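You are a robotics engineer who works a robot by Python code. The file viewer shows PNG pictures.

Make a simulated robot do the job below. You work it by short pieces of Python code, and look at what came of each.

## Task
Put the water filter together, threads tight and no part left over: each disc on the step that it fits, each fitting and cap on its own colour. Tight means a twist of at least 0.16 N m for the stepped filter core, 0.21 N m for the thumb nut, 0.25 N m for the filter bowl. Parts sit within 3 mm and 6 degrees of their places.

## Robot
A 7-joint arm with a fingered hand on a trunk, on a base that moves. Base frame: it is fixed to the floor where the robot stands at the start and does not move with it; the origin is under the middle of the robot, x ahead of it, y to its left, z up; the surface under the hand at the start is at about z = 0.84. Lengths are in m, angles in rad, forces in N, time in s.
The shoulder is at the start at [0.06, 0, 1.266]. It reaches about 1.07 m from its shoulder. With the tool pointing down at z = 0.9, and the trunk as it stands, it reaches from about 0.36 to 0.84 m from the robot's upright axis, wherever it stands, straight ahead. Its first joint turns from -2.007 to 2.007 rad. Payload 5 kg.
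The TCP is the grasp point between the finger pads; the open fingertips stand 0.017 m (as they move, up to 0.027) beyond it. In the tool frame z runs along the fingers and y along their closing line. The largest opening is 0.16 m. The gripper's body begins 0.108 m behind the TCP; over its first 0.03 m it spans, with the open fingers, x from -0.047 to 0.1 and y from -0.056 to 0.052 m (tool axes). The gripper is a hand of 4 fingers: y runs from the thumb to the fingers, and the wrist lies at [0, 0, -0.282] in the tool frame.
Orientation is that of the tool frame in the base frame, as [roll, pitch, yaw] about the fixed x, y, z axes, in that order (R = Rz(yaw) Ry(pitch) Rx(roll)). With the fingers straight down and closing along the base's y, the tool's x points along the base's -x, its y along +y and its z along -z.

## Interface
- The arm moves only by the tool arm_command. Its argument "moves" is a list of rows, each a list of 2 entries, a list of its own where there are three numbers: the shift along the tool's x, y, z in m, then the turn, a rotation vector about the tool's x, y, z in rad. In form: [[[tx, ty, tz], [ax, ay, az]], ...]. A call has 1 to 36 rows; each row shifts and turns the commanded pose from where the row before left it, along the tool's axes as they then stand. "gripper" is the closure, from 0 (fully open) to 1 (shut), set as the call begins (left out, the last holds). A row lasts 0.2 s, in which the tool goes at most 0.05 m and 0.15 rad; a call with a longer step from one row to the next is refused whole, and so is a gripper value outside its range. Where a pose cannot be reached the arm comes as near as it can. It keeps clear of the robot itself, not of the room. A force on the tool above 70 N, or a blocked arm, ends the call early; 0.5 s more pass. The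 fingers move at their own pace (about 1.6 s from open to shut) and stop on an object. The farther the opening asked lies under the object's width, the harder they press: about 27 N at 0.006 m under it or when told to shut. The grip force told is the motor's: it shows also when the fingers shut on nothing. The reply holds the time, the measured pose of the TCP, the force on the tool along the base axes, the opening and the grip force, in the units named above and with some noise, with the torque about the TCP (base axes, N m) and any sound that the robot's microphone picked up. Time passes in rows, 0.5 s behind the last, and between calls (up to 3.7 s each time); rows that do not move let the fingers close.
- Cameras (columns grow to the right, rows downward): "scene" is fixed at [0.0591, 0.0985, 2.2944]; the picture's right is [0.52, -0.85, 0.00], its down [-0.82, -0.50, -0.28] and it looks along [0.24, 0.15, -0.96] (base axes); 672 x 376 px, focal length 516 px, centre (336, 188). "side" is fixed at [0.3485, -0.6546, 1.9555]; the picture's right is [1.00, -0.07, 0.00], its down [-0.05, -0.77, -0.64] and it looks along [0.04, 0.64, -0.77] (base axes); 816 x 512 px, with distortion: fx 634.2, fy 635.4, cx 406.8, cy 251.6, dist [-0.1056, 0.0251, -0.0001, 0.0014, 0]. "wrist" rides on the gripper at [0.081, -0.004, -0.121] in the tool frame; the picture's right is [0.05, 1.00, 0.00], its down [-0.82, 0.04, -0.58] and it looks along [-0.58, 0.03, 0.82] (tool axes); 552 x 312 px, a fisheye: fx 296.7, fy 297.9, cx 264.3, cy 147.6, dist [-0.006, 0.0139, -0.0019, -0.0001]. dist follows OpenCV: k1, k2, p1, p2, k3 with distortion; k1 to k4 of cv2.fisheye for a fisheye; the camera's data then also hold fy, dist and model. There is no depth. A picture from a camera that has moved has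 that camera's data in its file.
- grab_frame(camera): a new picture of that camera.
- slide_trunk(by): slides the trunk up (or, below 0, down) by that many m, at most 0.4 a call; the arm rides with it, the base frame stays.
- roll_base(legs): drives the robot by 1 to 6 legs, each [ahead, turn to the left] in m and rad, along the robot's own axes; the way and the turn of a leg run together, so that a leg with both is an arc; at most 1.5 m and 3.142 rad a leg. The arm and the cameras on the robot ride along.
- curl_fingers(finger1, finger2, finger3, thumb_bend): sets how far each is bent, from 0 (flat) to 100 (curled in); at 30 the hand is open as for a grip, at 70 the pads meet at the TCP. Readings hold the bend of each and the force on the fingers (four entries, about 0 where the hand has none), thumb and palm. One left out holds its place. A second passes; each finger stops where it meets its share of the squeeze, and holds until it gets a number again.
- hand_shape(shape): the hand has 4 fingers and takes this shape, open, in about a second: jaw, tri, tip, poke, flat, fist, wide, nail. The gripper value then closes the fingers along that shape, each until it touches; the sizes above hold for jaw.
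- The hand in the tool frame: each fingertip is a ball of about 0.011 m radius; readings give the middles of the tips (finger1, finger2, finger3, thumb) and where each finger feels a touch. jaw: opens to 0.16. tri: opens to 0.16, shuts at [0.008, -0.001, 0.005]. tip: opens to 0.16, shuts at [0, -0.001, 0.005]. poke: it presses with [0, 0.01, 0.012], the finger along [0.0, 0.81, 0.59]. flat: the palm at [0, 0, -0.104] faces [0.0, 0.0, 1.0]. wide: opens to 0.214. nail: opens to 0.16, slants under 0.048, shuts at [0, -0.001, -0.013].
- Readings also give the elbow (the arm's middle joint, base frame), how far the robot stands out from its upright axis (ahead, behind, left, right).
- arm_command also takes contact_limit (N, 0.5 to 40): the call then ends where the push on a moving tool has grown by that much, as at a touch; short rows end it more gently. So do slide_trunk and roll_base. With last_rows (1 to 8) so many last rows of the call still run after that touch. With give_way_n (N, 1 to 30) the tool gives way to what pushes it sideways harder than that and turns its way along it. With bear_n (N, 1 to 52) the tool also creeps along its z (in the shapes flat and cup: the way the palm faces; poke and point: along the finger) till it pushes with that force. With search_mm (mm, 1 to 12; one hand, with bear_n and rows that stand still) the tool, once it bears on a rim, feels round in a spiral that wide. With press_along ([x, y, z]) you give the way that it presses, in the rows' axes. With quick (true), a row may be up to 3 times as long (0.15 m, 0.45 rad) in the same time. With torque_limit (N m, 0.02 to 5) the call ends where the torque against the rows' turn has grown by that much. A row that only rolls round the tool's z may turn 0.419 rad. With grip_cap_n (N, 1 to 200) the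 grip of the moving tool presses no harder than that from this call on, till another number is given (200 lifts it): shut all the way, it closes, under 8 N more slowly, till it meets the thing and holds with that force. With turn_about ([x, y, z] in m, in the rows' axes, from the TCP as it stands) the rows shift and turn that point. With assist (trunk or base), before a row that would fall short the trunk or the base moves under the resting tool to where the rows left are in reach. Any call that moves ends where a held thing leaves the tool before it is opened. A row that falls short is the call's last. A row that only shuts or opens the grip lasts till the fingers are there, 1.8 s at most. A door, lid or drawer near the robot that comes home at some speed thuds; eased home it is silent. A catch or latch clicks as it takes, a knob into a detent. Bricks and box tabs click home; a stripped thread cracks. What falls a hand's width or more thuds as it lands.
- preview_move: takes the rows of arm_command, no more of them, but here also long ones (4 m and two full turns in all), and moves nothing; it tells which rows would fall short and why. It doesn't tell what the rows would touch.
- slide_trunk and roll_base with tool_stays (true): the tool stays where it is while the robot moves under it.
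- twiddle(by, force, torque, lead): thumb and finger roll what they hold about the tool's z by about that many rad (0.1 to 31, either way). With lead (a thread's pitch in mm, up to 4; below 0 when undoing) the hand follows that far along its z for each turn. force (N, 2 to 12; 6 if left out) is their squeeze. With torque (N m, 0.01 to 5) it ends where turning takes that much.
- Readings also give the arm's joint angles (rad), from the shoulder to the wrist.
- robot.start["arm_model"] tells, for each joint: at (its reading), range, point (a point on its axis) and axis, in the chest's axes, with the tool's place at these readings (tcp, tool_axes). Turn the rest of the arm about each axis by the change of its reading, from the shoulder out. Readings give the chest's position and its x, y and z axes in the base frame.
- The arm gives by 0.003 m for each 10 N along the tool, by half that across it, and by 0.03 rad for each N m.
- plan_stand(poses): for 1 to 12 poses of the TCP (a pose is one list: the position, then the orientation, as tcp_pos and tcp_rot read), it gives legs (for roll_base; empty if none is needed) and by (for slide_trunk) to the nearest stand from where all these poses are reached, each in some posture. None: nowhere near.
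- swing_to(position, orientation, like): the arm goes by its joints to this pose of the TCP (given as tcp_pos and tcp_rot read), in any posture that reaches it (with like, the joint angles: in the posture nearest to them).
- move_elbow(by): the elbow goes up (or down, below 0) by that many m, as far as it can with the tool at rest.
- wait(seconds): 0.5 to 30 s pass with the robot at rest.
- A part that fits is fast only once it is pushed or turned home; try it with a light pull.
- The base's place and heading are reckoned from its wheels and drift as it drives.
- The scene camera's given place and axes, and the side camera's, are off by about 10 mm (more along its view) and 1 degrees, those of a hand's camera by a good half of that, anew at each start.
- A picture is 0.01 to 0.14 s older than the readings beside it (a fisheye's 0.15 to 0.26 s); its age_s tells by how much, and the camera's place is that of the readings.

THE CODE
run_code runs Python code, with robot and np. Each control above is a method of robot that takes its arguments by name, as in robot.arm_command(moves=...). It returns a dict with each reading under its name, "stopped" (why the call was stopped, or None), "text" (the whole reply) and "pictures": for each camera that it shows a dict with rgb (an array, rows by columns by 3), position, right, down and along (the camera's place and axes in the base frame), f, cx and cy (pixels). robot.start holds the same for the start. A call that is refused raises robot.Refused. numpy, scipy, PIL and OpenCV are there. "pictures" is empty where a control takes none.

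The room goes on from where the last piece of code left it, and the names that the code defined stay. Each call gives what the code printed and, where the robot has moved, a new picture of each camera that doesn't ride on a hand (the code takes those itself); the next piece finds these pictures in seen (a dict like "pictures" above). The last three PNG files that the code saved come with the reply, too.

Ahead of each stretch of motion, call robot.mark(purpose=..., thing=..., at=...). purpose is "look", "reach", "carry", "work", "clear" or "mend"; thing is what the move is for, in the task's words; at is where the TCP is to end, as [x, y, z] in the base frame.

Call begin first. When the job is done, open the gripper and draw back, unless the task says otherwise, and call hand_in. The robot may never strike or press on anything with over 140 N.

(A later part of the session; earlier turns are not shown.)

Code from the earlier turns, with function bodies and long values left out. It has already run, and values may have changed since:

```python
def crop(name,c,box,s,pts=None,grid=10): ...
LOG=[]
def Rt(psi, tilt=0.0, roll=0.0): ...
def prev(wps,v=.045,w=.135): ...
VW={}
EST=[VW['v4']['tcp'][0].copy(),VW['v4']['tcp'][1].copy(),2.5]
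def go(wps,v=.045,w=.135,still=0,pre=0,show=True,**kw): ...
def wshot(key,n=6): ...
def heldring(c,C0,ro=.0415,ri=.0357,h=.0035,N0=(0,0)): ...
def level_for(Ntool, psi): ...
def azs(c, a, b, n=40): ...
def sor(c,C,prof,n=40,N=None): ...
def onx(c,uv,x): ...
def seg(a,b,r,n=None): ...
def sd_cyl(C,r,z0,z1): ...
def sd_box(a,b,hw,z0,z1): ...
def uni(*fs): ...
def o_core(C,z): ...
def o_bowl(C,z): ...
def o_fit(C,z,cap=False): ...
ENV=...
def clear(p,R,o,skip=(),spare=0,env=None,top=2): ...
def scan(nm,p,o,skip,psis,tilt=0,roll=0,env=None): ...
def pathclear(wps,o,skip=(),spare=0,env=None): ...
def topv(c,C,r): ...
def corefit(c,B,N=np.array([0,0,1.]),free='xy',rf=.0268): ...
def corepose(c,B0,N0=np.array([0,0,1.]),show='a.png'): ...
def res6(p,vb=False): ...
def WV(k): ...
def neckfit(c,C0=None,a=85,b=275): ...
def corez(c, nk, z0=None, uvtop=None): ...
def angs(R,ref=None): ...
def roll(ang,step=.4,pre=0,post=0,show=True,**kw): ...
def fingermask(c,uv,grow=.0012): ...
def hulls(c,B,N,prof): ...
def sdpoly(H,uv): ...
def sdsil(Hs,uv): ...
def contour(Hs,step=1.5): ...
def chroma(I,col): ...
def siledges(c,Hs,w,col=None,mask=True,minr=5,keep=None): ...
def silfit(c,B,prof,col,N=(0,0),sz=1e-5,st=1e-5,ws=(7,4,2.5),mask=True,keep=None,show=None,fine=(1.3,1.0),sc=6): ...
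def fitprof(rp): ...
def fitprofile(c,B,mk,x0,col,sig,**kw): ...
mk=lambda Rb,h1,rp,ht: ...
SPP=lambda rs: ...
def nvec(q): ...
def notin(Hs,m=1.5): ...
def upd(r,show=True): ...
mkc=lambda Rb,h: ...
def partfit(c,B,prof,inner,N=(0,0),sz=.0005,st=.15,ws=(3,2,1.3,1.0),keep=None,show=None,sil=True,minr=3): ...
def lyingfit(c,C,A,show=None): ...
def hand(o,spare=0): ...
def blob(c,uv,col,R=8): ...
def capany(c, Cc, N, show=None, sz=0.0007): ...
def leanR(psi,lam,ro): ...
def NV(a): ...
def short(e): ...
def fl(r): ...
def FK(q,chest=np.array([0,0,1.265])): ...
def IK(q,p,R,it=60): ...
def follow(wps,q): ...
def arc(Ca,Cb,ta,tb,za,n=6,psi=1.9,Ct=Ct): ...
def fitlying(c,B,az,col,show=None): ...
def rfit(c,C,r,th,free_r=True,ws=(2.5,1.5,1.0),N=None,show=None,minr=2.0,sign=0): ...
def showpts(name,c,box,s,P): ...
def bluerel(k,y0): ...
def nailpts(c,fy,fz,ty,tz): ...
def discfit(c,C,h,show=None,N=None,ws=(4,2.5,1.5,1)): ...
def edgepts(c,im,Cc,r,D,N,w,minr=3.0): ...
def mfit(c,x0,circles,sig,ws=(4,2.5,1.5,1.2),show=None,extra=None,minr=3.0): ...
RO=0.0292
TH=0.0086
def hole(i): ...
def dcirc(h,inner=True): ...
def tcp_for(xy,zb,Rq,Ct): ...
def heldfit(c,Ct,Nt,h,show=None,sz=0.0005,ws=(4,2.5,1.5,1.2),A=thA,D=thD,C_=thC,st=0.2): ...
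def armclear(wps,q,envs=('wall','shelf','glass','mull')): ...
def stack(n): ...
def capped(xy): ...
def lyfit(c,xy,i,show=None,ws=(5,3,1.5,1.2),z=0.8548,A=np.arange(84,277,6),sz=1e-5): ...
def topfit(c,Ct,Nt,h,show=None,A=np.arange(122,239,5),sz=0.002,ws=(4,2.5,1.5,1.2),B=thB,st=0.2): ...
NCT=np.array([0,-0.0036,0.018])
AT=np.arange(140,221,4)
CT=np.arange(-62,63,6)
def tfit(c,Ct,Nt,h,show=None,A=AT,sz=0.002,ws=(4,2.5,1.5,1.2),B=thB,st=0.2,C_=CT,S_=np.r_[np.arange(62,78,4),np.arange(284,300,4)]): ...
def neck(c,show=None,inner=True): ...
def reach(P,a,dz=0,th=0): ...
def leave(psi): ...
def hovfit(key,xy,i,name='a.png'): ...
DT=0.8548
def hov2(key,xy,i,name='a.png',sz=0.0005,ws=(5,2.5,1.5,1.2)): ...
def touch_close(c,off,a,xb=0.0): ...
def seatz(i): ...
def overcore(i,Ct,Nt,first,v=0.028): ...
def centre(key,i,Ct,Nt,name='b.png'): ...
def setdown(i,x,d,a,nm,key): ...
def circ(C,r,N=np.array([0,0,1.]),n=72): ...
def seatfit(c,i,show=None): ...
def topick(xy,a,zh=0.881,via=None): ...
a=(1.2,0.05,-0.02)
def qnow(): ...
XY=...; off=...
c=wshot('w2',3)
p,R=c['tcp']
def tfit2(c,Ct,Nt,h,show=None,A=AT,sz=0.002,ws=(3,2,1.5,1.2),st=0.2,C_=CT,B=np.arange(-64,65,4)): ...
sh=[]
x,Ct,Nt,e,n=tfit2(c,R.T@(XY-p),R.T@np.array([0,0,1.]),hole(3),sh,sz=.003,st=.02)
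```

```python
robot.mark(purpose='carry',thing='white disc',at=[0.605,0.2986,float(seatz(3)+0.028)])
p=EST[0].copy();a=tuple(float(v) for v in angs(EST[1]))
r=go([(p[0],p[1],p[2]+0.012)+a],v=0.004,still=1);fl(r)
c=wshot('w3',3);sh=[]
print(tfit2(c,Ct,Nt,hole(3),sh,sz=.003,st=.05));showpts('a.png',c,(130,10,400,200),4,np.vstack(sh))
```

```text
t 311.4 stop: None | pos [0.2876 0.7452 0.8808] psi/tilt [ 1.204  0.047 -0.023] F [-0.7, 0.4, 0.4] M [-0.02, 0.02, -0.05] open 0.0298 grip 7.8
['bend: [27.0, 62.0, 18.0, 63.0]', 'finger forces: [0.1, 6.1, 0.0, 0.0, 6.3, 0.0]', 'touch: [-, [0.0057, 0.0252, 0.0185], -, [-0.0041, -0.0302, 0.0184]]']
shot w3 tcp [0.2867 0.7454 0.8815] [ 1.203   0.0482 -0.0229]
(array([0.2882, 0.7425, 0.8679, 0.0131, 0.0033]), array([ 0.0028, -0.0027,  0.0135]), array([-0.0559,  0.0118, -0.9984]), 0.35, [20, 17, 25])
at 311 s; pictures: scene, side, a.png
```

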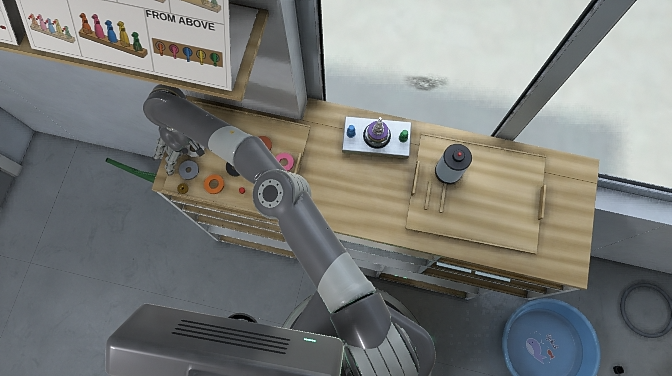

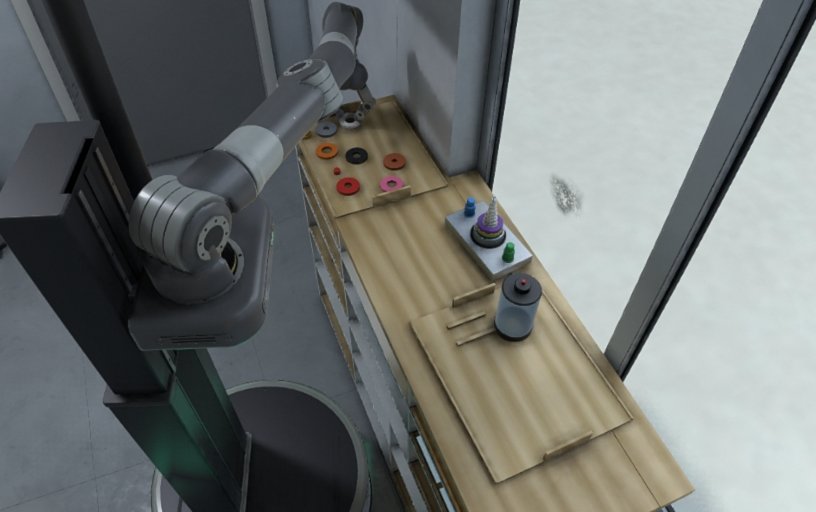

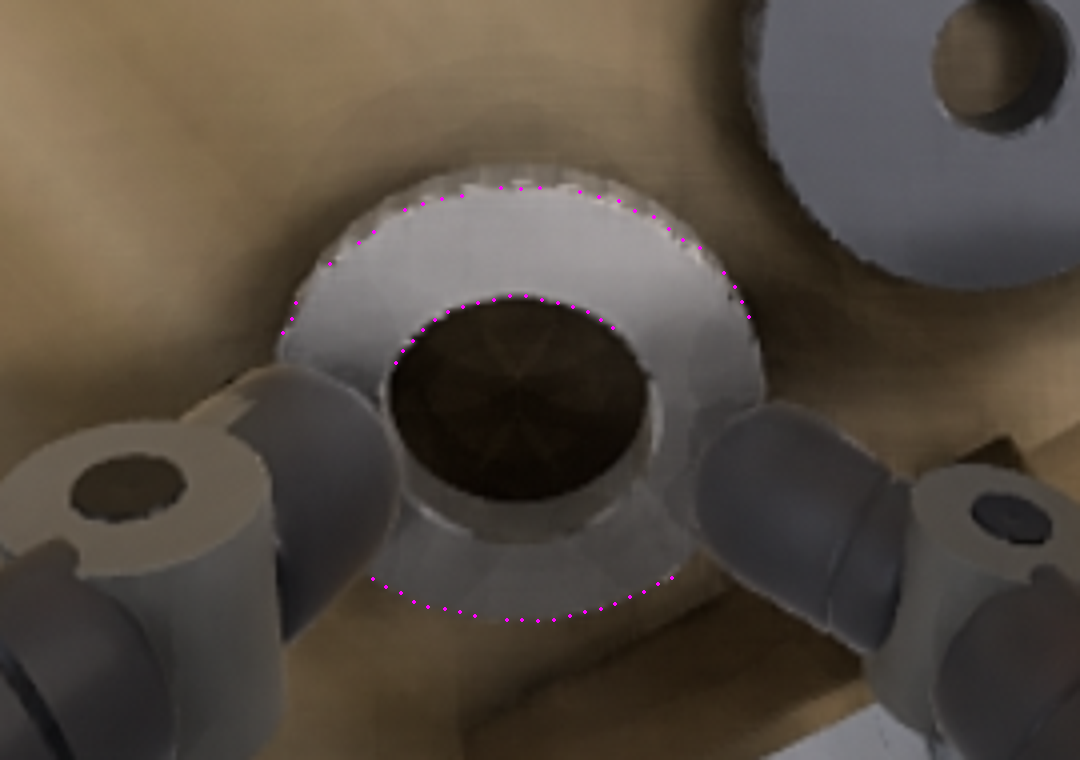

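```python
sh=[];x,Ct,Nt,e,n=tfit(c,np.array([0.0009,-0.0027,0.0169]),np.array([-0.019,-0.003,-1.]),hole(3),sh,sz=.0004,st=.03,ws=(1.5,1.2,1.0));print(x,Ct,Nt,e,n)
ENV.pop('white',None)
lv=level_for(Nt,1.25);print(lv)
am=(1.25,float(lv[0]),float(lv[1]))
w1=[(0.30,0.73,0.893,1.2,0.045,-0.02),(0.36,0.66,0.902,1.22,0.035,-0.01),(0.425,0.56,0.914)+am,(0.485,0.42,0.94)+am]
print(pathclear(w1,0.031,('floor',),spare=1));prev(w1,0.026)
```

```text
[ 0.2891  0.7442  0.8649  0.0169 -0.0352] [ 0.001  -0.003   0.0166] [-0.0214 -0.0055 -0.9998] 0.19 [19, 19, 23]
[0.0214 0.0055]
((4.0, 'f3', 'LH2'), array([0.305, 0.725, 0.894]))
17 every row is in reach
at 311 s; pictures: scene, side
```

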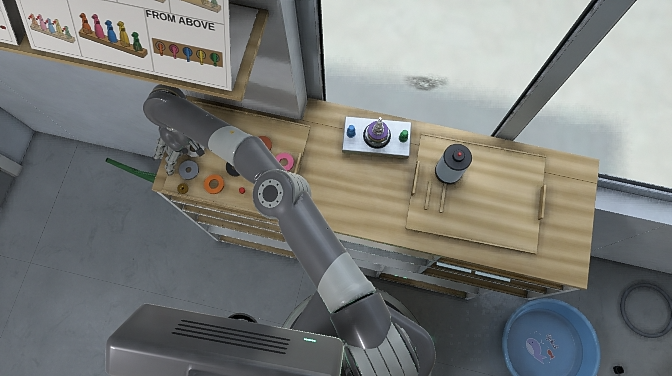

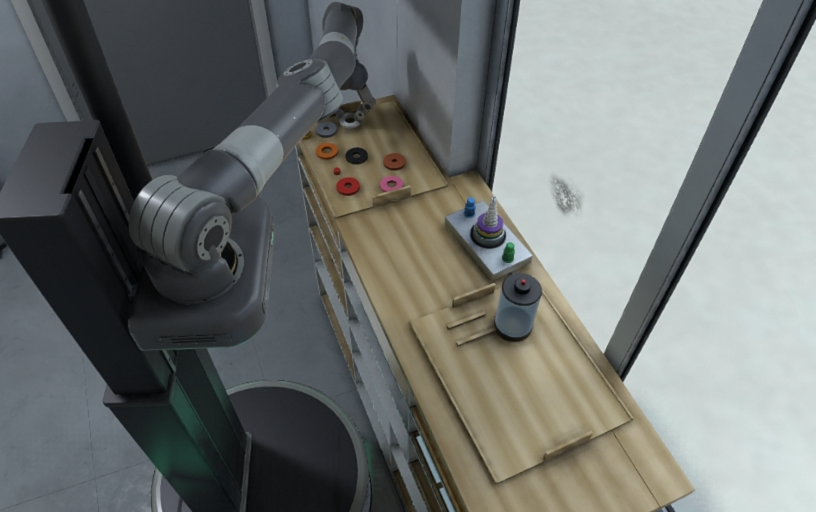

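```python
w1=[(0.294,0.737,0.897,1.2,0.045,-0.02),(0.36,0.66,0.906,1.22,0.035,-0.01),(0.425,0.56,0.916)+am,(0.485,0.43,0.95)+am]
print(pathclear(w1,0.031,('floor',),spare=1))
r,a=overcore(3,Ct,Nt,w1,v=0.027)
c,x,d=centre('w4',3,Ct,Nt)
```

```text
((9.3, 'f3', 'LH2'), array([0.301, 0.729, 0.899]))
((4.3, 'th', 'core'), array([0.602, 0.3  , 0.968]))
t 317.1 stop: None | pos [0.6014 0.299  0.9687] psi/tilt [1.3   0.02  0.008] F [0.2, -0.4, 0.2] M [0.01, -0.03, -0.02] open 0.0298 grip 6.9
['bend: [27.0, 62.0, 18.0, 63.0]', 'finger forces: [0.0, 6.1, 0.0, 0.1, 6.2, 0.2]', 'touch: [-, [0.0058, 0.026, 0.02], -, [-0.0038, -0.0311, 0.0191]]']
shot w4 tcp [0.6015 0.2994 0.9684] [1.2998 0.0203 0.0073]
held [ 0.6044  0.2977  0.9525 -0.0122  0.0081] [ 0.0011 -0.0031  0.0159] [-0.0248  0.0066 -0.9997] 0.16 [16, 19, 22] neck (array([ 0.6047,  0.2993,  0.8914, -0.    , -0.    ]), 0.17, [31]) delta [0.0003 0.0016]
at 317 s; pictures: scene, side, b.png
```

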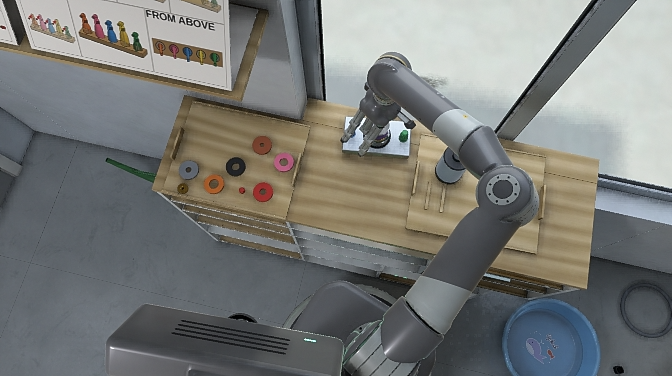

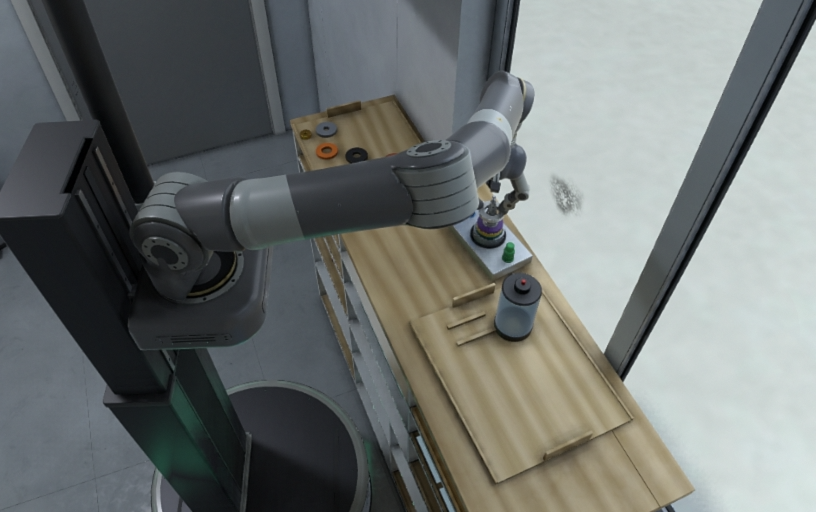

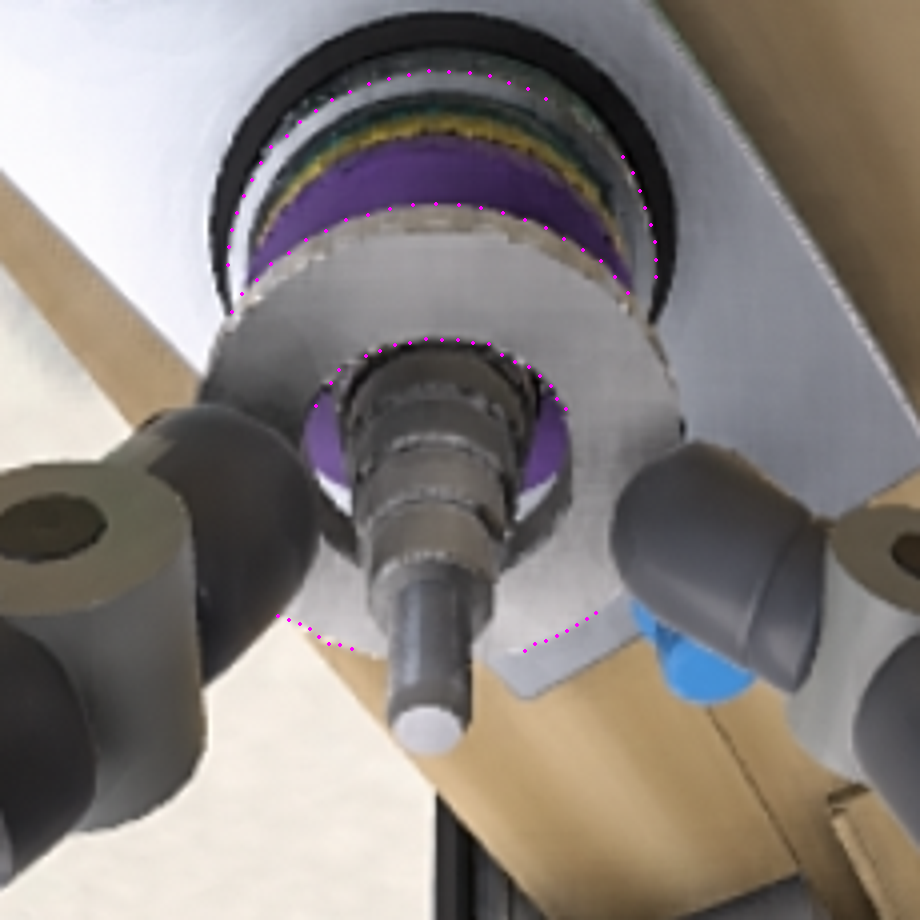

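```python
r=setdown(3,x,d,a,'white','w5');print(LOG[-1]['elbow'],LOG[-1]['joint angles'])
```

```text
t 318.3 stop: None | pos [0.6027 0.3006 0.9425] psi/tilt [1.3   0.02  0.008] F [0.0, 0.8, 0.1] M [-0.01, 0.04, 0.02] open 0.0299 grip 6.6
['bend: [27.0, 62.0, 18.0, 63.0]', 'finger forces: [0.1, 6.2, 0.0, 0.1, 5.6, 0.0]', 'touch: [-, [0.0024, 0.0254, 0.0182], -, [0.007, -0.0315, 0.0181]]']
t 320.3 stop: None | pos [0.6027 0.3003 0.9643] psi/tilt [1.299 0.029 0.002] F [0.0, 1.2, -0.1] M [-0.03, 0.01, 0.04] open 0.0403 grip 0.1
shot w5 tcp [0.6024 0.3008 0.964 ] [1.2988 0.0284 0.0017]
('dz 0.0015 tilt [-0.017 -0.013]', (0.18, [25, 29]), array([0.6048, 0.2997]))
[0.4344, -0.0432, 1.3667] [0.22, 1.283, 1.211, 1.541, 2.299, -1.431, 1.895]
at 320 s; pictures: scene, side, a.png
```

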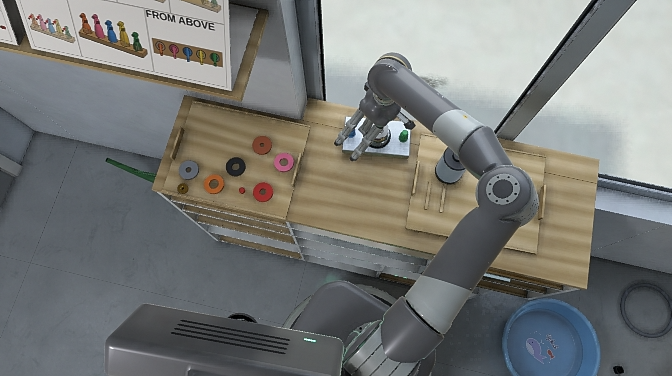

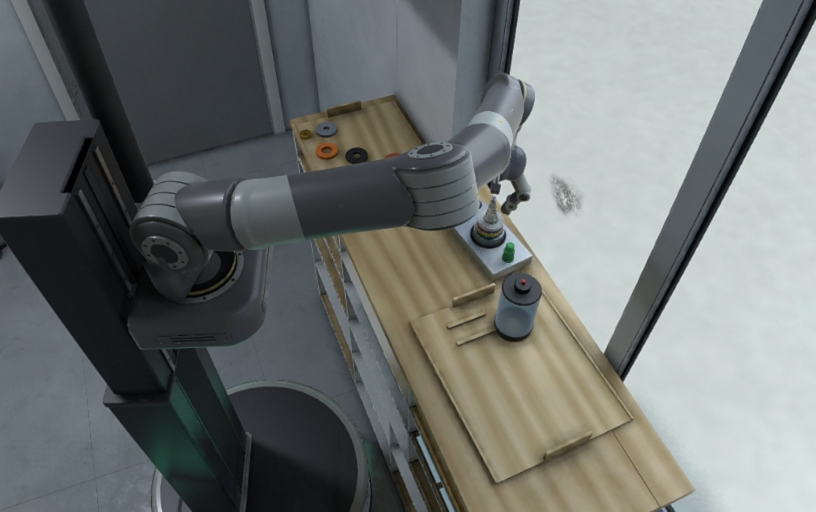

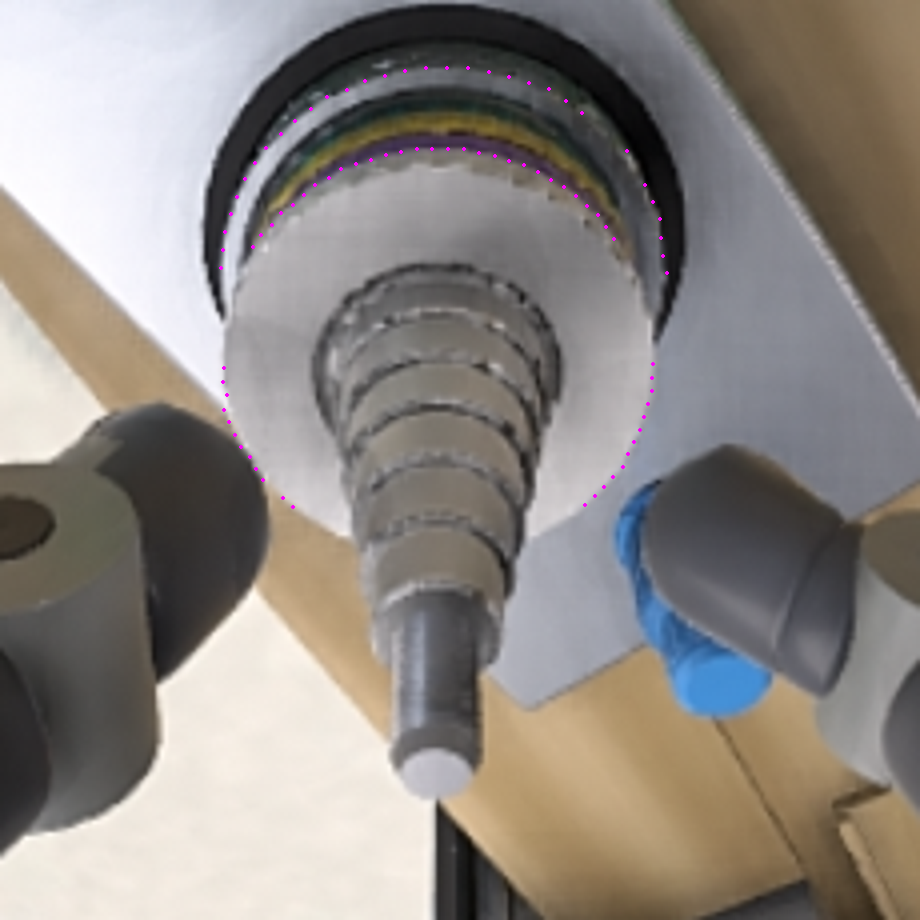

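```python
xy=np.array([0.2273,0.632])
for psi in (1.2,1.3,1.4,1.5,1.6,1.7,1.8):
    a=(psi,0.04,-0.02);P=np.r_[xy,DT-0.002]-Rt(*a)@NCT
    print(psi,clear(P,Rt(*a),0.040,('floor','orange'),0),clear(P,Rt(*a),0.031,('floor','orange'),1))
```

```text
1.2 [(13.5, 'th', 'black'), (28.8, 'f3', 'nut')] [(-1.0, 'f3', 'nut'), (17.7, 'th', 'black')]
1.3 [(13.4, 'th', 'black'), (34.6, 'f3', 'nut')] [(5.7, 'f3', 'nut'), (17.6, 'th', 'black')]
1.4 [(13.7, 'th', 'black'), (38.9, 'f2', 'nut')] [(13.9, 'f3', 'nut'), (17.8, 'th', 'black')]
1.5 [(14.5, 'th', 'black'), (43.1, 'f2', 'nut')] [(18.4, 'th', 'black'), (22.6, 'f3', 'nut')]
1.6 [(15.6, 'th', 'black'), (46.8, 'f2', 'nut')] [(19.4, 'th', 'black'), (31.3, 'f3', 'nut')]
1.7 [(17.1, 'th', 'black'), (50.4, 'f2', 'nut')] [(20.6, 'th', 'black'), (40.1, 'f3', 'nut')]
1.8 [(19.0, 'th', 'black'), (48.1, 'th', 'gray')] [(22.1, 'th', 'black'), (47.6, 'th', 'gray')]
at 320 s; pictures: none, as the robot has not moved
```

```python
def reach(nm,i,xy,psi,key,tilt=0.04,zh=0.880,dry=False):
    a=(psi,tilt,-0.02);P,wps=topick(xy,a,zh)
    pc=pathclear(wps,0.040,('floor',nm));ac=armclear(wps,qnow());print(pc,ac)
    if dry or pc[0][0]<4 or ac[0][0]<0.02 or ac[2]>.001 or ac[1][6]>2.85: print('not moved');return None,None,None,a
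    robot.mark(purpose='reach',thing=nm+' disc',at=[float(P[0]),float(P[1]),0.87])
    r=go(wps,v=0.045,still=1);fl(r)
    return hov2(key,xy,i)+(a,)
c,XY,off,a=reach('orange',4,xy,1.5,'o1')
```

```text
((10.9, 'th', 'core'), array([0.605, 0.307, 0.967])) ((0.037, 'glass', array([0.611, 0.33 , 0.973])), array([-0.68,  1.42,  1.12,  1.38,  2.2 , -1.32,  2.41]), np.float64(0.0))
t 323.6 stop: None | pos [0.2228 0.6321 0.8812] psi/tilt [ 1.503  0.037 -0.021] F [-0.8, -0.1, 0.3] M [0.02, 0.0, 0.01] open 0.0405 grip 0.1
['bend: [2.0, 60.0, 1.0, 60.0]', 'finger forces: [0.1, 0.0, 0.0, 0.0, 0.0, 0.0]']
shot o1 tcp [0.2226 0.6317 0.8804] [ 1.5013  0.0367 -0.0212]
disc (array([ 0.2278,  0.6357,  0.8505, -0.    , -0.    ,  0.0164]), 0.28, [20, 22, 15]) hole expected 0.0151 off [-0.0037 -0.0017  0.0001]
at 324 s; pictures: scene, side, a.png
```

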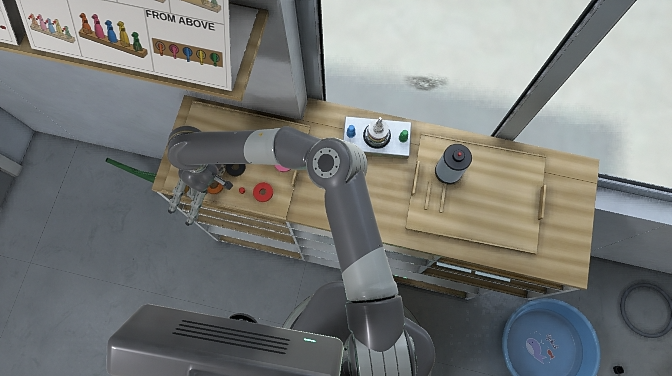

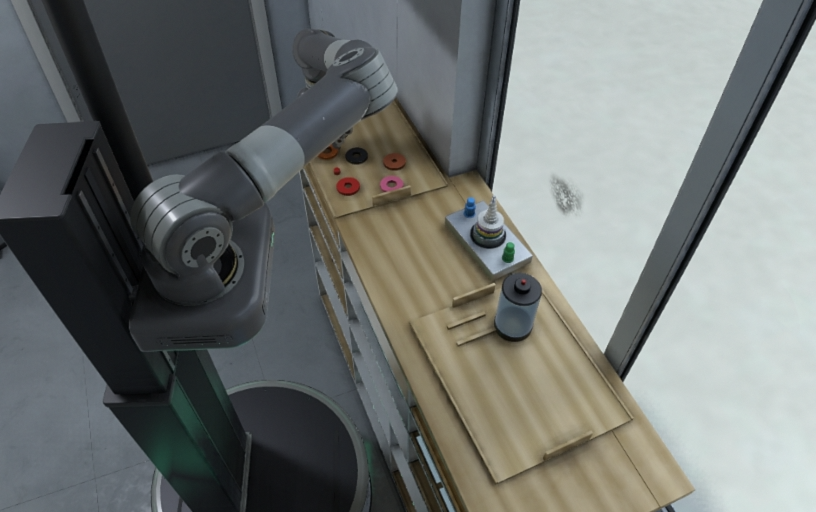

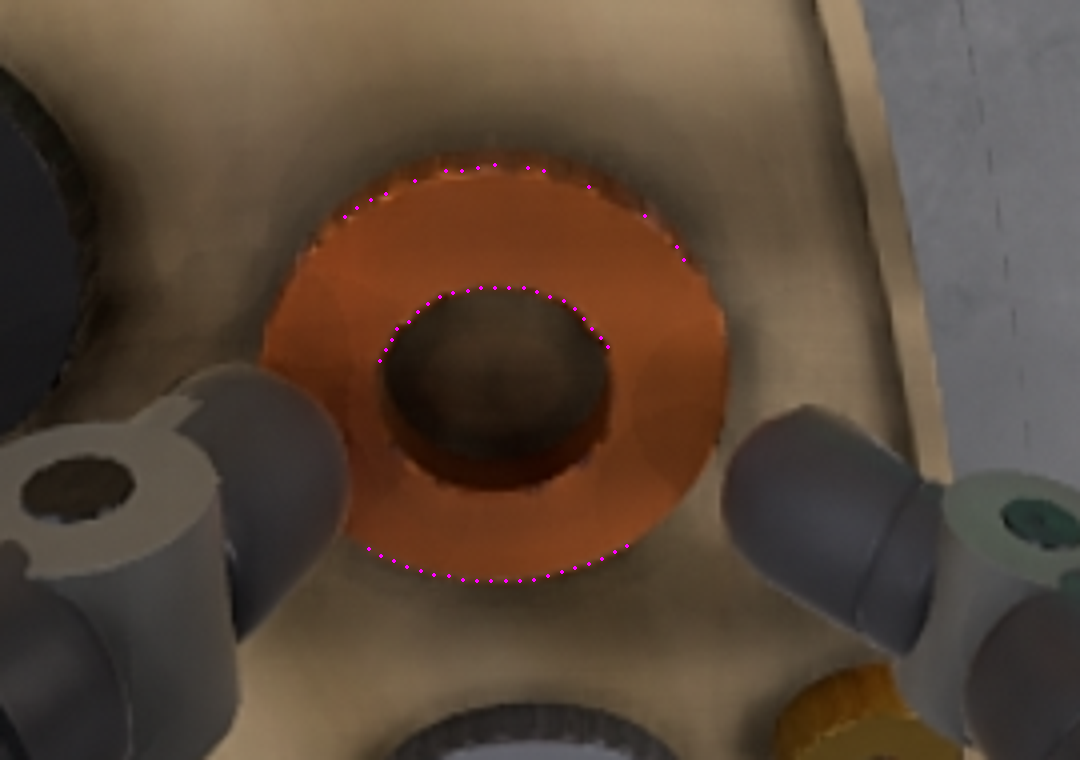

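```python
def hov2(key,xy,i,name='a.png',sz=0.001,shoot=True):
    c=wshot(key,3) if shoot else WV(key);sh=[];h=hole(i)
    x0=mfit(c,[xy[0],xy[1],DT,0,0],lambda x:[(0,RO+.0002,np.arange(142,219,4)),(0,h,np.arange(-66,67,6))],[.01,.01,1e-5,1e-4,1e-4],ws=(7,4,2,1.2))[0]
    x=mfit(c,list(x0)+[h],lambda x:[(0,RO+.0002,np.arange(142,219,4)),(0,x[5],np.arange(-66,67,6)),(-TH,RO,np.arange(-56,57,4))],[.01,.01,sz,1e-4,1e-4,.002],show=sh,ws=(2,1.5,1.2))
    showpts(name,c,(130,10,400,200),4,np.vstack(sh));p,R=c['tcp']
    off=R.T@(np.r_[x[0][:2],(p+R@NCT)[2]]-p)-NCT
    print('disc',x,'hole expected %.4f'%h,'off',off);return c,x[0][:3].copy(),off
c,XY,off=hov2('o1',xy,4,shoot=False)
```

```text
disc (array([ 0.2278,  0.632 ,  0.8549, -0.    ,  0.    ,  0.0149]), 0.2, [20, 23, 22]) hole expected 0.0151 off [ 0.     -0.0019 -0.    ]
at 324 s; pictures: a.png
```

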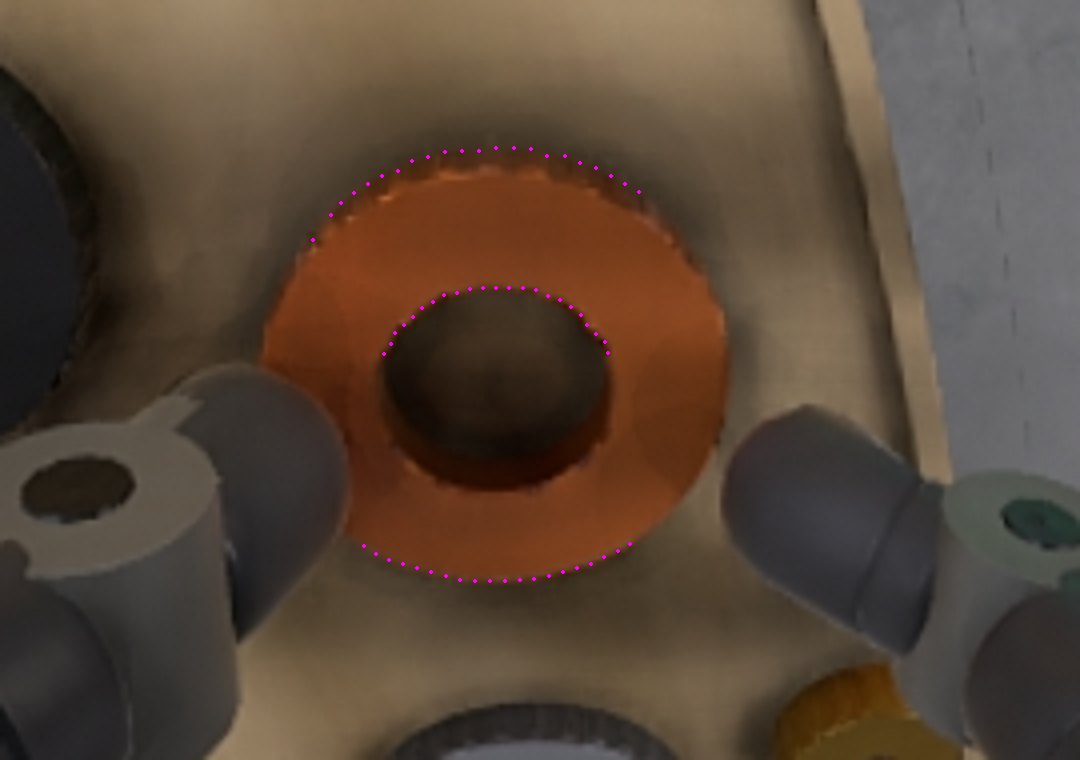

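```python
def hfit(c,i,Ct=np.array([0,-0.002,0.0165]),Nt=None,name='a.png'):
    p,R=c['tcp'];h=hole(i);sh=[]
    if Nt is None: Nt=R.T@np.array([0,0,1.])
    N=R@Nt;C=p+R@Ct
    x0=mfit(c,np.r_[C,N[:2]/N[2]],lambda x:[(0,RO+.0002,AT),(0,h,CT)],[.005,.005,.0003,.02,.02],ws=(4,2.5,1.5,1.2))[0]
    x,Ct,Nt,e,n=tfit(c,R.T@(x0[:3]-p),R.T@NV(x0[3:5]),h,sh,sz=.0005,st=.05,ws=(2,1.5,1.2));print('held',x,Ct,Nt,e,n)
    showpts(name,c,(130,10,400,200),4,np.vstack(sh));return Ct,Nt
def griplift(nm,i,c,off,a,key):
    r=touch_close(c,off,a)
    if not(0.028<r['opening']<0.0345 and r['grasp_force']>4): print('odd grip');c=wshot(key,3);crop('a.png',c,(130,10,400,200),4);return None,None
    robot.mark(purpose='carry',thing=nm+' disc',at=[0.605,0.2986,float(seatz(i)+0.028)])
    p=EST[0].copy();a=tuple(float(v) for v in angs(EST[1]))
    r=go([(p[0],p[1],p[2]+0.012)+a],v=0.004,still=1);fl(r)
    c=wshot(key,3);return hfit(c,i)
Ct,Nt=griplift('orange',4,c,off,a,'o2')
```

```text
t 325.1 stop: stopped in row 5: the force on the tool changed by as much as was asked; the commanded pose now lies on the row's line, as far along as the tool got | pos [0.2263 0.6316 0.8709] psi/tilt [ 1.503  0.037 -0.021] F [-0.2, 1.0, 0.3] M [0.04, 0.0, 0.03] open 0.0406 grip 0.1
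['bend: [2.0, 60.0, 1.0, 60.0]', 'finger forces: [0.1, 0.0, 0.1, 0.1, 0.9, 0.1]', 'touch: [-, -, -, [0.0005, -0.0304, 0.0156]]']
t 326.8 stop: None | pos [0.2265 0.6312 0.8713] psi/tilt [ 1.501  0.039 -0.02 ] F [-0.1, 0.3, 3.9] M [0.01, -0.16, 0.02] open 0.0318 grip 7.1
['mean force: [0.32, 0.37, 4.18]', 'bend: [15.0, 61.0, 12.0, 63.0]', 'finger forces: [0.1, 6.7, 0.0, 0.1, 9.4, 0.1]', 'touch: [-, [-0.0029, 0.0278, 0.0195], -, [0.0031, -0.0286, 0.0179]]']
t 328.2 stop: None | pos [0.2256 0.6309 0.8812] psi/tilt [ 1.503  0.037 -0.024] F [-0.7, 0.0, 0.4] M [-0.02, -0.02, 0.01] open 0.0317 grip 6.9
['bend: [18.0, 61.0, 23.0, 63.0]', 'finger forces: [0.0, 6.2, 0.1, 0.0, 6.7, 0.0]', 'touch: [-, [-0.0031, 0.027, 0.0181], -, [0.0038, -0.0297, 0.0182]]']
shot o2 tcp [0.2256 0.631  0.8816] [ 1.502   0.0365 -0.0238]
held [0.227  0.631  0.8655 0.0239 0.0289] [ 0.0005 -0.0018  0.0161] [-0.0669  0.002  -0.9978] 0.16 [21, 21, 23]
at 328 s; pictures: scene, side, a.png
```

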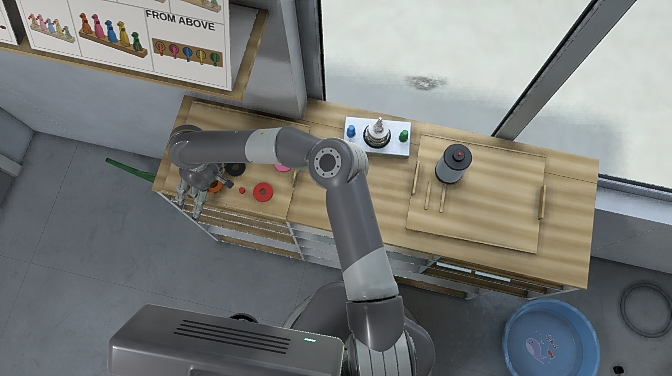

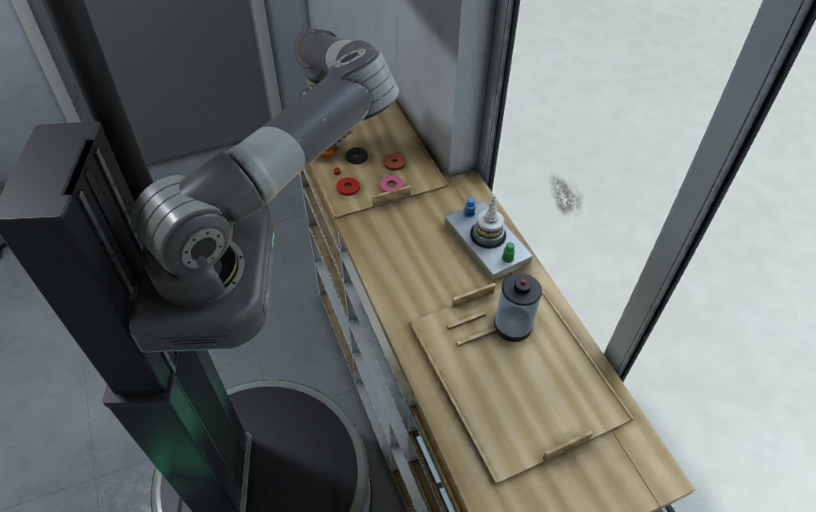

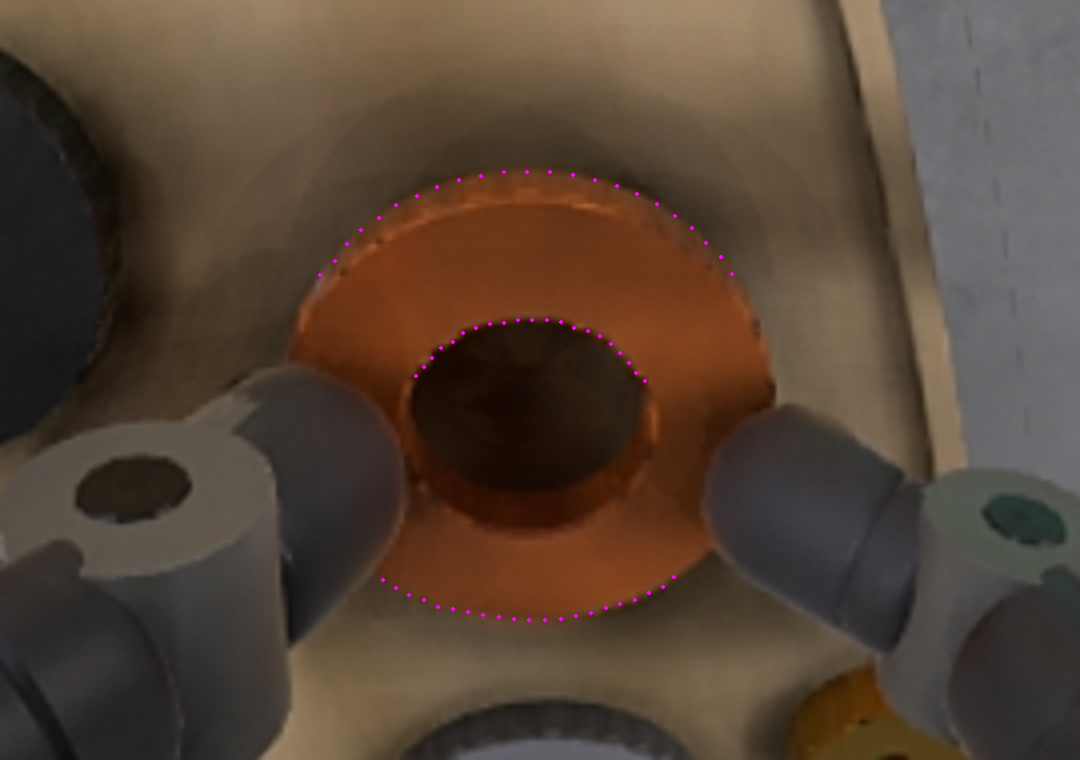

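```python
def carry(nm,i,Ct,Nt,pts,key):
    ENV.pop(nm,None);a0=np.array(angs(EST[1]));a1=np.r_[1.3,level_for(Nt,1.3)]
    w1=[tuple(p)+tuple(float(v) for v in a0+(a1-a0)*s) for p,s in zip(pts,np.linspace(0,0.9,len(pts)))]
    pc=pathclear(w1,0.031,('floor',),spare=1);print(pc)
    if pc[0][0]<3: print('not moved');return None,None,None
    r,a=overcore(i,Ct,Nt,w1,v=0.027)
    c,x,d=centre(key,i,Ct,Nt);return x,d,a
x,d,a=carry('orange',4,Ct,Nt,[(0.24,0.628,0.896),(0.31,0.59,0.908),(0.40,0.52,0.922),(0.485,0.43,0.955)],'o3')
```

```text
((21.9, 'th', 'black'), array([0.23 , 0.63 , 0.887]))
((7.0, 'th', 'core'), array([0.603, 0.298, 0.976]))
t 333.2 stop: None | pos [0.6042 0.2967 0.9737] psi/tilt [ 1.296  0.069 -0.004] F [0.4, -0.4, -0.9] M [-0.02, 0.0, 0.02] open 0.0317 grip 7.6
['bend: [18.0, 61.0, 23.0, 63.0]', 'finger forces: [0.0, 6.1, 0.0, 0.1, 6.3, 0.0]', 'touch: [-, [-0.0028, 0.0263, 0.0179], -, [0.0044, -0.0306, 0.0183]]']
shot o3 tcp [0.6041 0.2968 0.9729] [ 1.2956  0.0689 -0.0028]
held [ 0.6063  0.2971  0.9564 -0.0018  0.0064] [ 0.0003 -0.002   0.0165] [-0.0745  0.0062 -0.9972] 0.22 [15, 20, 23] neck (array([ 0.6055,  0.2982,  0.8914,  0.    , -0.    ]), 0.15, [30]) delta [-0.0007  0.0012]
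at 333 s; pictures: scene, side, b.png
```

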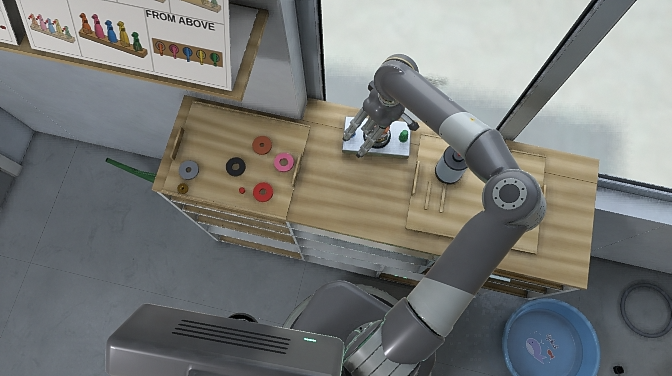

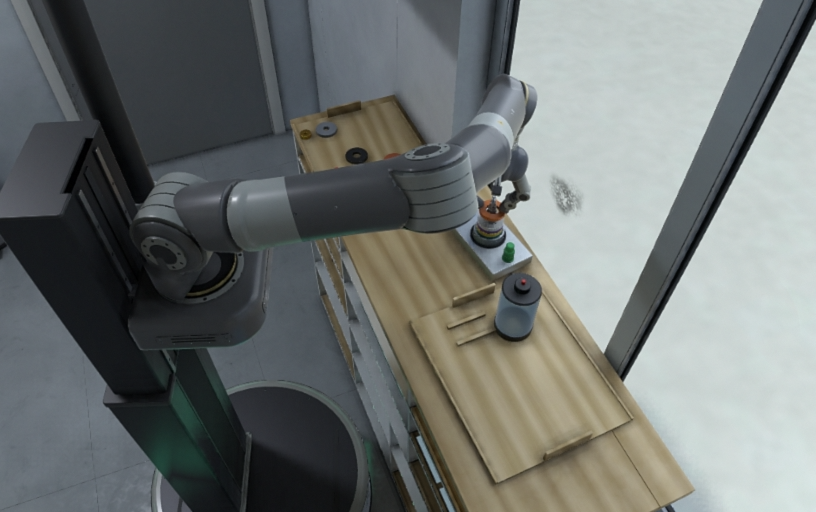

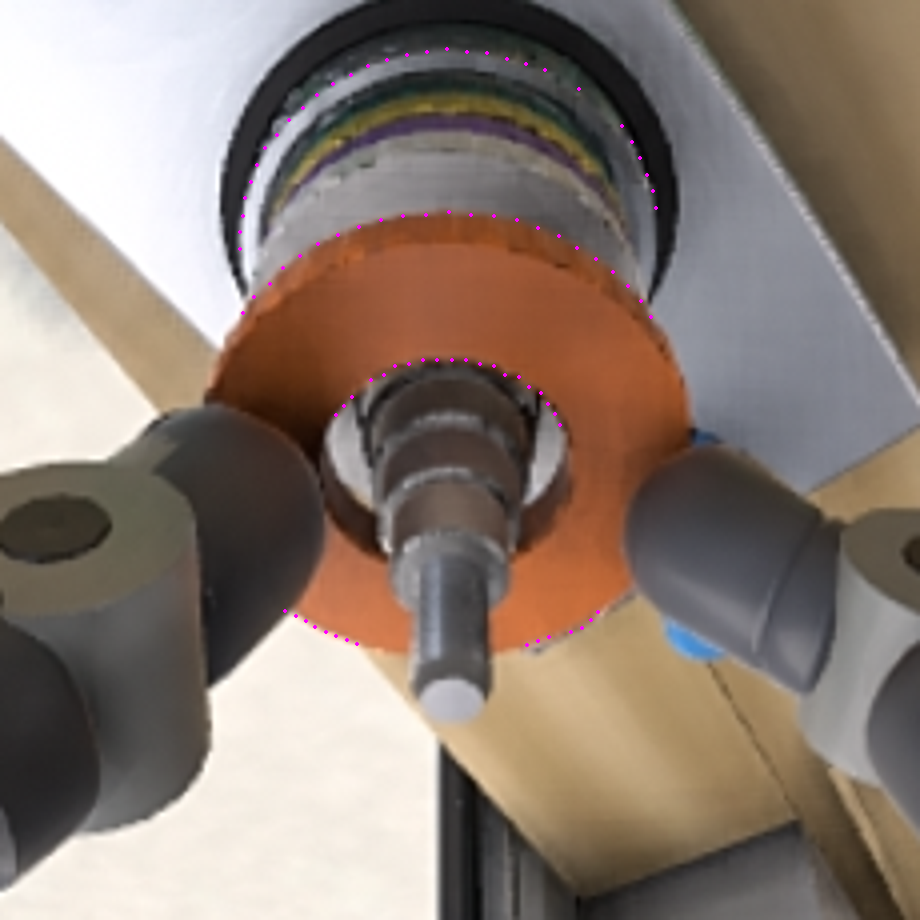

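```python
r=setdown(4,x,d,a,'orange','o4');print(LOG[-1]['elbow'],LOG[-1]['joint angles'])
xy=np.array([0.3925,0.495])
for psi in (1.3,1.4,1.5,1.6,1.7,1.8,1.9,2.0,2.1):
    a=(psi,0.04,-0.02);P=np.r_[xy,DT-0.002]-Rt(*a)@NCT
    print(psi,clear(P,Rt(*a),0.040,('floor','pink'),0),clear(P,Rt(*a),0.031,('floor','pink'),1))
```

```text
t 334.5 stop: None | pos [0.6023 0.2975 0.9536] psi/tilt [ 1.298  0.069 -0.003] F [1.3, -0.2, -0.3] M [-0.06, -0.04, -0.05] open 0.0316 grip 6.5
['bend: [18.0, 61.0, 23.0, 63.0]', 'finger forces: [0.0, 5.9, 0.0, 0.0, 7.2, 0.0]', 'touch: [-, [-0.0032, 0.028, 0.0173], -, [0.0033, -0.0302, 0.0176]]']
t 336.4 stop: None | pos [0.6042 0.2979 0.9693] psi/tilt [ 1.305  0.072 -0.003] F [-1.5, 0.3, -0.2] M [-0.03, -0.02, 0.01] open 0.0404 grip 0.1
shot o4 tcp [0.6035 0.2983 0.9692] [ 1.3046  0.071  -0.0025]
('dz -0.0003 tilt [0.02  0.005]', (0.18, [24, 24]), array([0.606 , 0.2978]))
[0.431, -0.0554, 1.3693] [0.253, 1.258, 1.211, 1.574, 2.3, -1.37, 1.857]
1.3 [(5.9, 'th', 'LH'), (15.1, 'f1', 'red')] [(-1.5, 'f1', 'red'), (7.6, 'th', 'LH')]
1.4 [(9.0, 'th', 'LH'), (15.1, 'f1', 'red')] [(-1.5, 'f1', 'red'), (10.2, 'th', 'LH')]
1.5 [(12.3, 'th', 'LH'), (15.1, 'f1', 'red')] [(-1.5, 'f1', 'red'), (4.5, 'f3', 'red')]
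1.6 [(15.9, 'th', 'LH'), (16.8, 'f1', 'red')] [(0.7, 'f1', 'red'), (0.9, 'f3', 'red')]
1.7 [(17.5, 'f3', 'red'), (19.5, 'th', 'LH')] [(0.9, 'f3', 'red'), (8.4, 'f1', 'red')]
1.8 [(17.5, 'f3', 'red'), (23.3, 'th', 'LH')] [(0.9, 'f3', 'red'), (17.5, 'f1', 'red')]
1.9 [(17.5, 'f3', 'red'), (27.0, 'th', 'LH')] [(0.9, 'f3', 'red'), (19.6, 'f1', 'LH')]
2.0 [(17.6, 'f3', 'red'), (25.2, 'f2', 'LH')] [(0.9, 'f3', 'red'), (13.2, 'f1', 'LH')]
2.1 [(20.0, 'f3', 'red'), (20.3, 'f2', 'LH')] [(0.9, 'f3', 'red'), (8.5, 'f1', 'LH')]
at 336 s; pictures: scene, side, a.png
```

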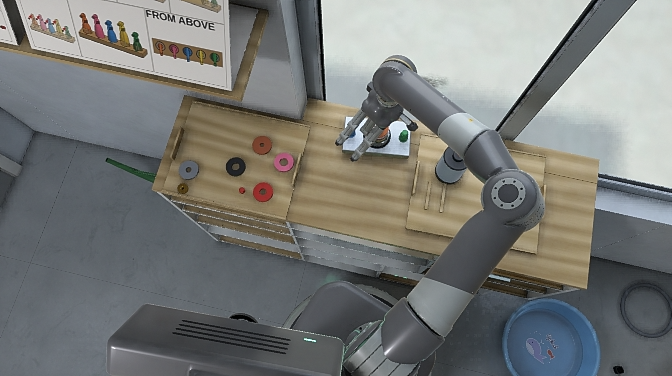

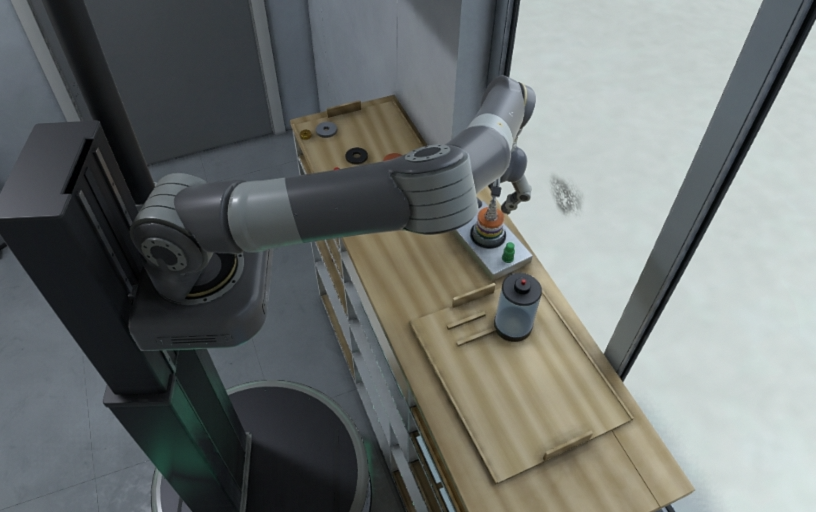

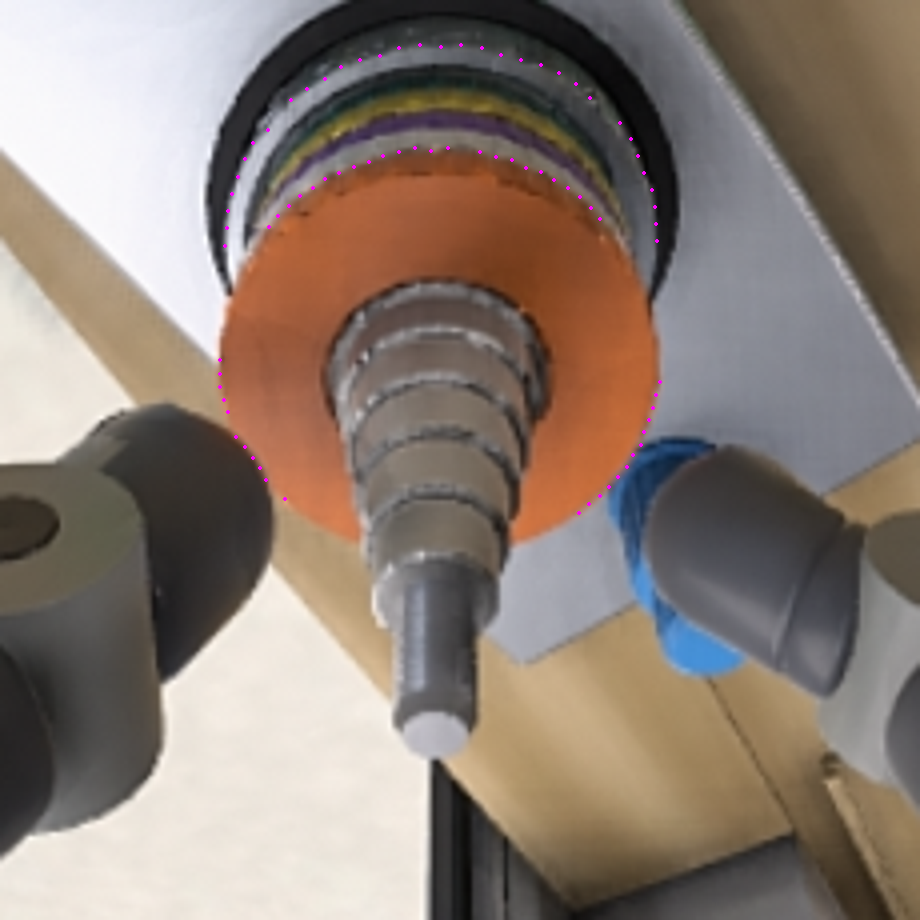

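```python
def topick(xy,a,zh=0.881):
    P=np.r_[xy,DT-0.002]-Rt(*a)@NCT
    L=leave(a[0]);d=np.array(L[-1][:2])-P[:2];n=np.linalg.norm(d);d/=n
    w=L+([] if n<0.16 else [(P[0]+d[0]*n*.5,P[1]+d[1]*n*.5,0.928,1.3+(a[0]-1.3)*.8,a[1],a[2])])+[(P[0]+d[0]*.025,P[1]+d[1]*.025,0.915)+a,(P[0]+d[0]*.003,P[1]+d[1]*.003,0.895)+a,(P[0],P[1],zh)+a]
    return P,w
c,XY,off,a=reach('pink',5,xy,1.75,'k1')
```

```text
((11.3, 'f2', 'core'), array([0.606, 0.305, 0.971])) ((0.037, 'glass', array([0.611, 0.33 , 0.977])), array([-0.23,  1.4 ,  1.15,  1.61,  2.13, -1.31,  1.94]), np.float64(0.0))
t 338.6 stop: None | pos [0.3893 0.4932 0.8796] psi/tilt [ 1.747  0.032 -0.021] F [0.3, 0.7, -0.7] M [-0.02, -0.02, 0.03] open 0.0404 grip 0.0
['bend: [1.0, 60.0, 1.0, 60.0]', 'finger forces: [0.0, 0.1, 0.0, 0.0, 0.0, 0.0]']
shot k1 tcp [0.389  0.4931 0.8791] [ 1.7465  0.0312 -0.0209]
disc (array([ 0.3939,  0.4932,  0.8524, -0.    ,  0.    ,  0.0134]), 0.15, [20, 23, 17]) hole expected 0.0136 off [ 0.0013 -0.0016 -0.0001]
at 339 s; pictures: scene, side, a.png
```

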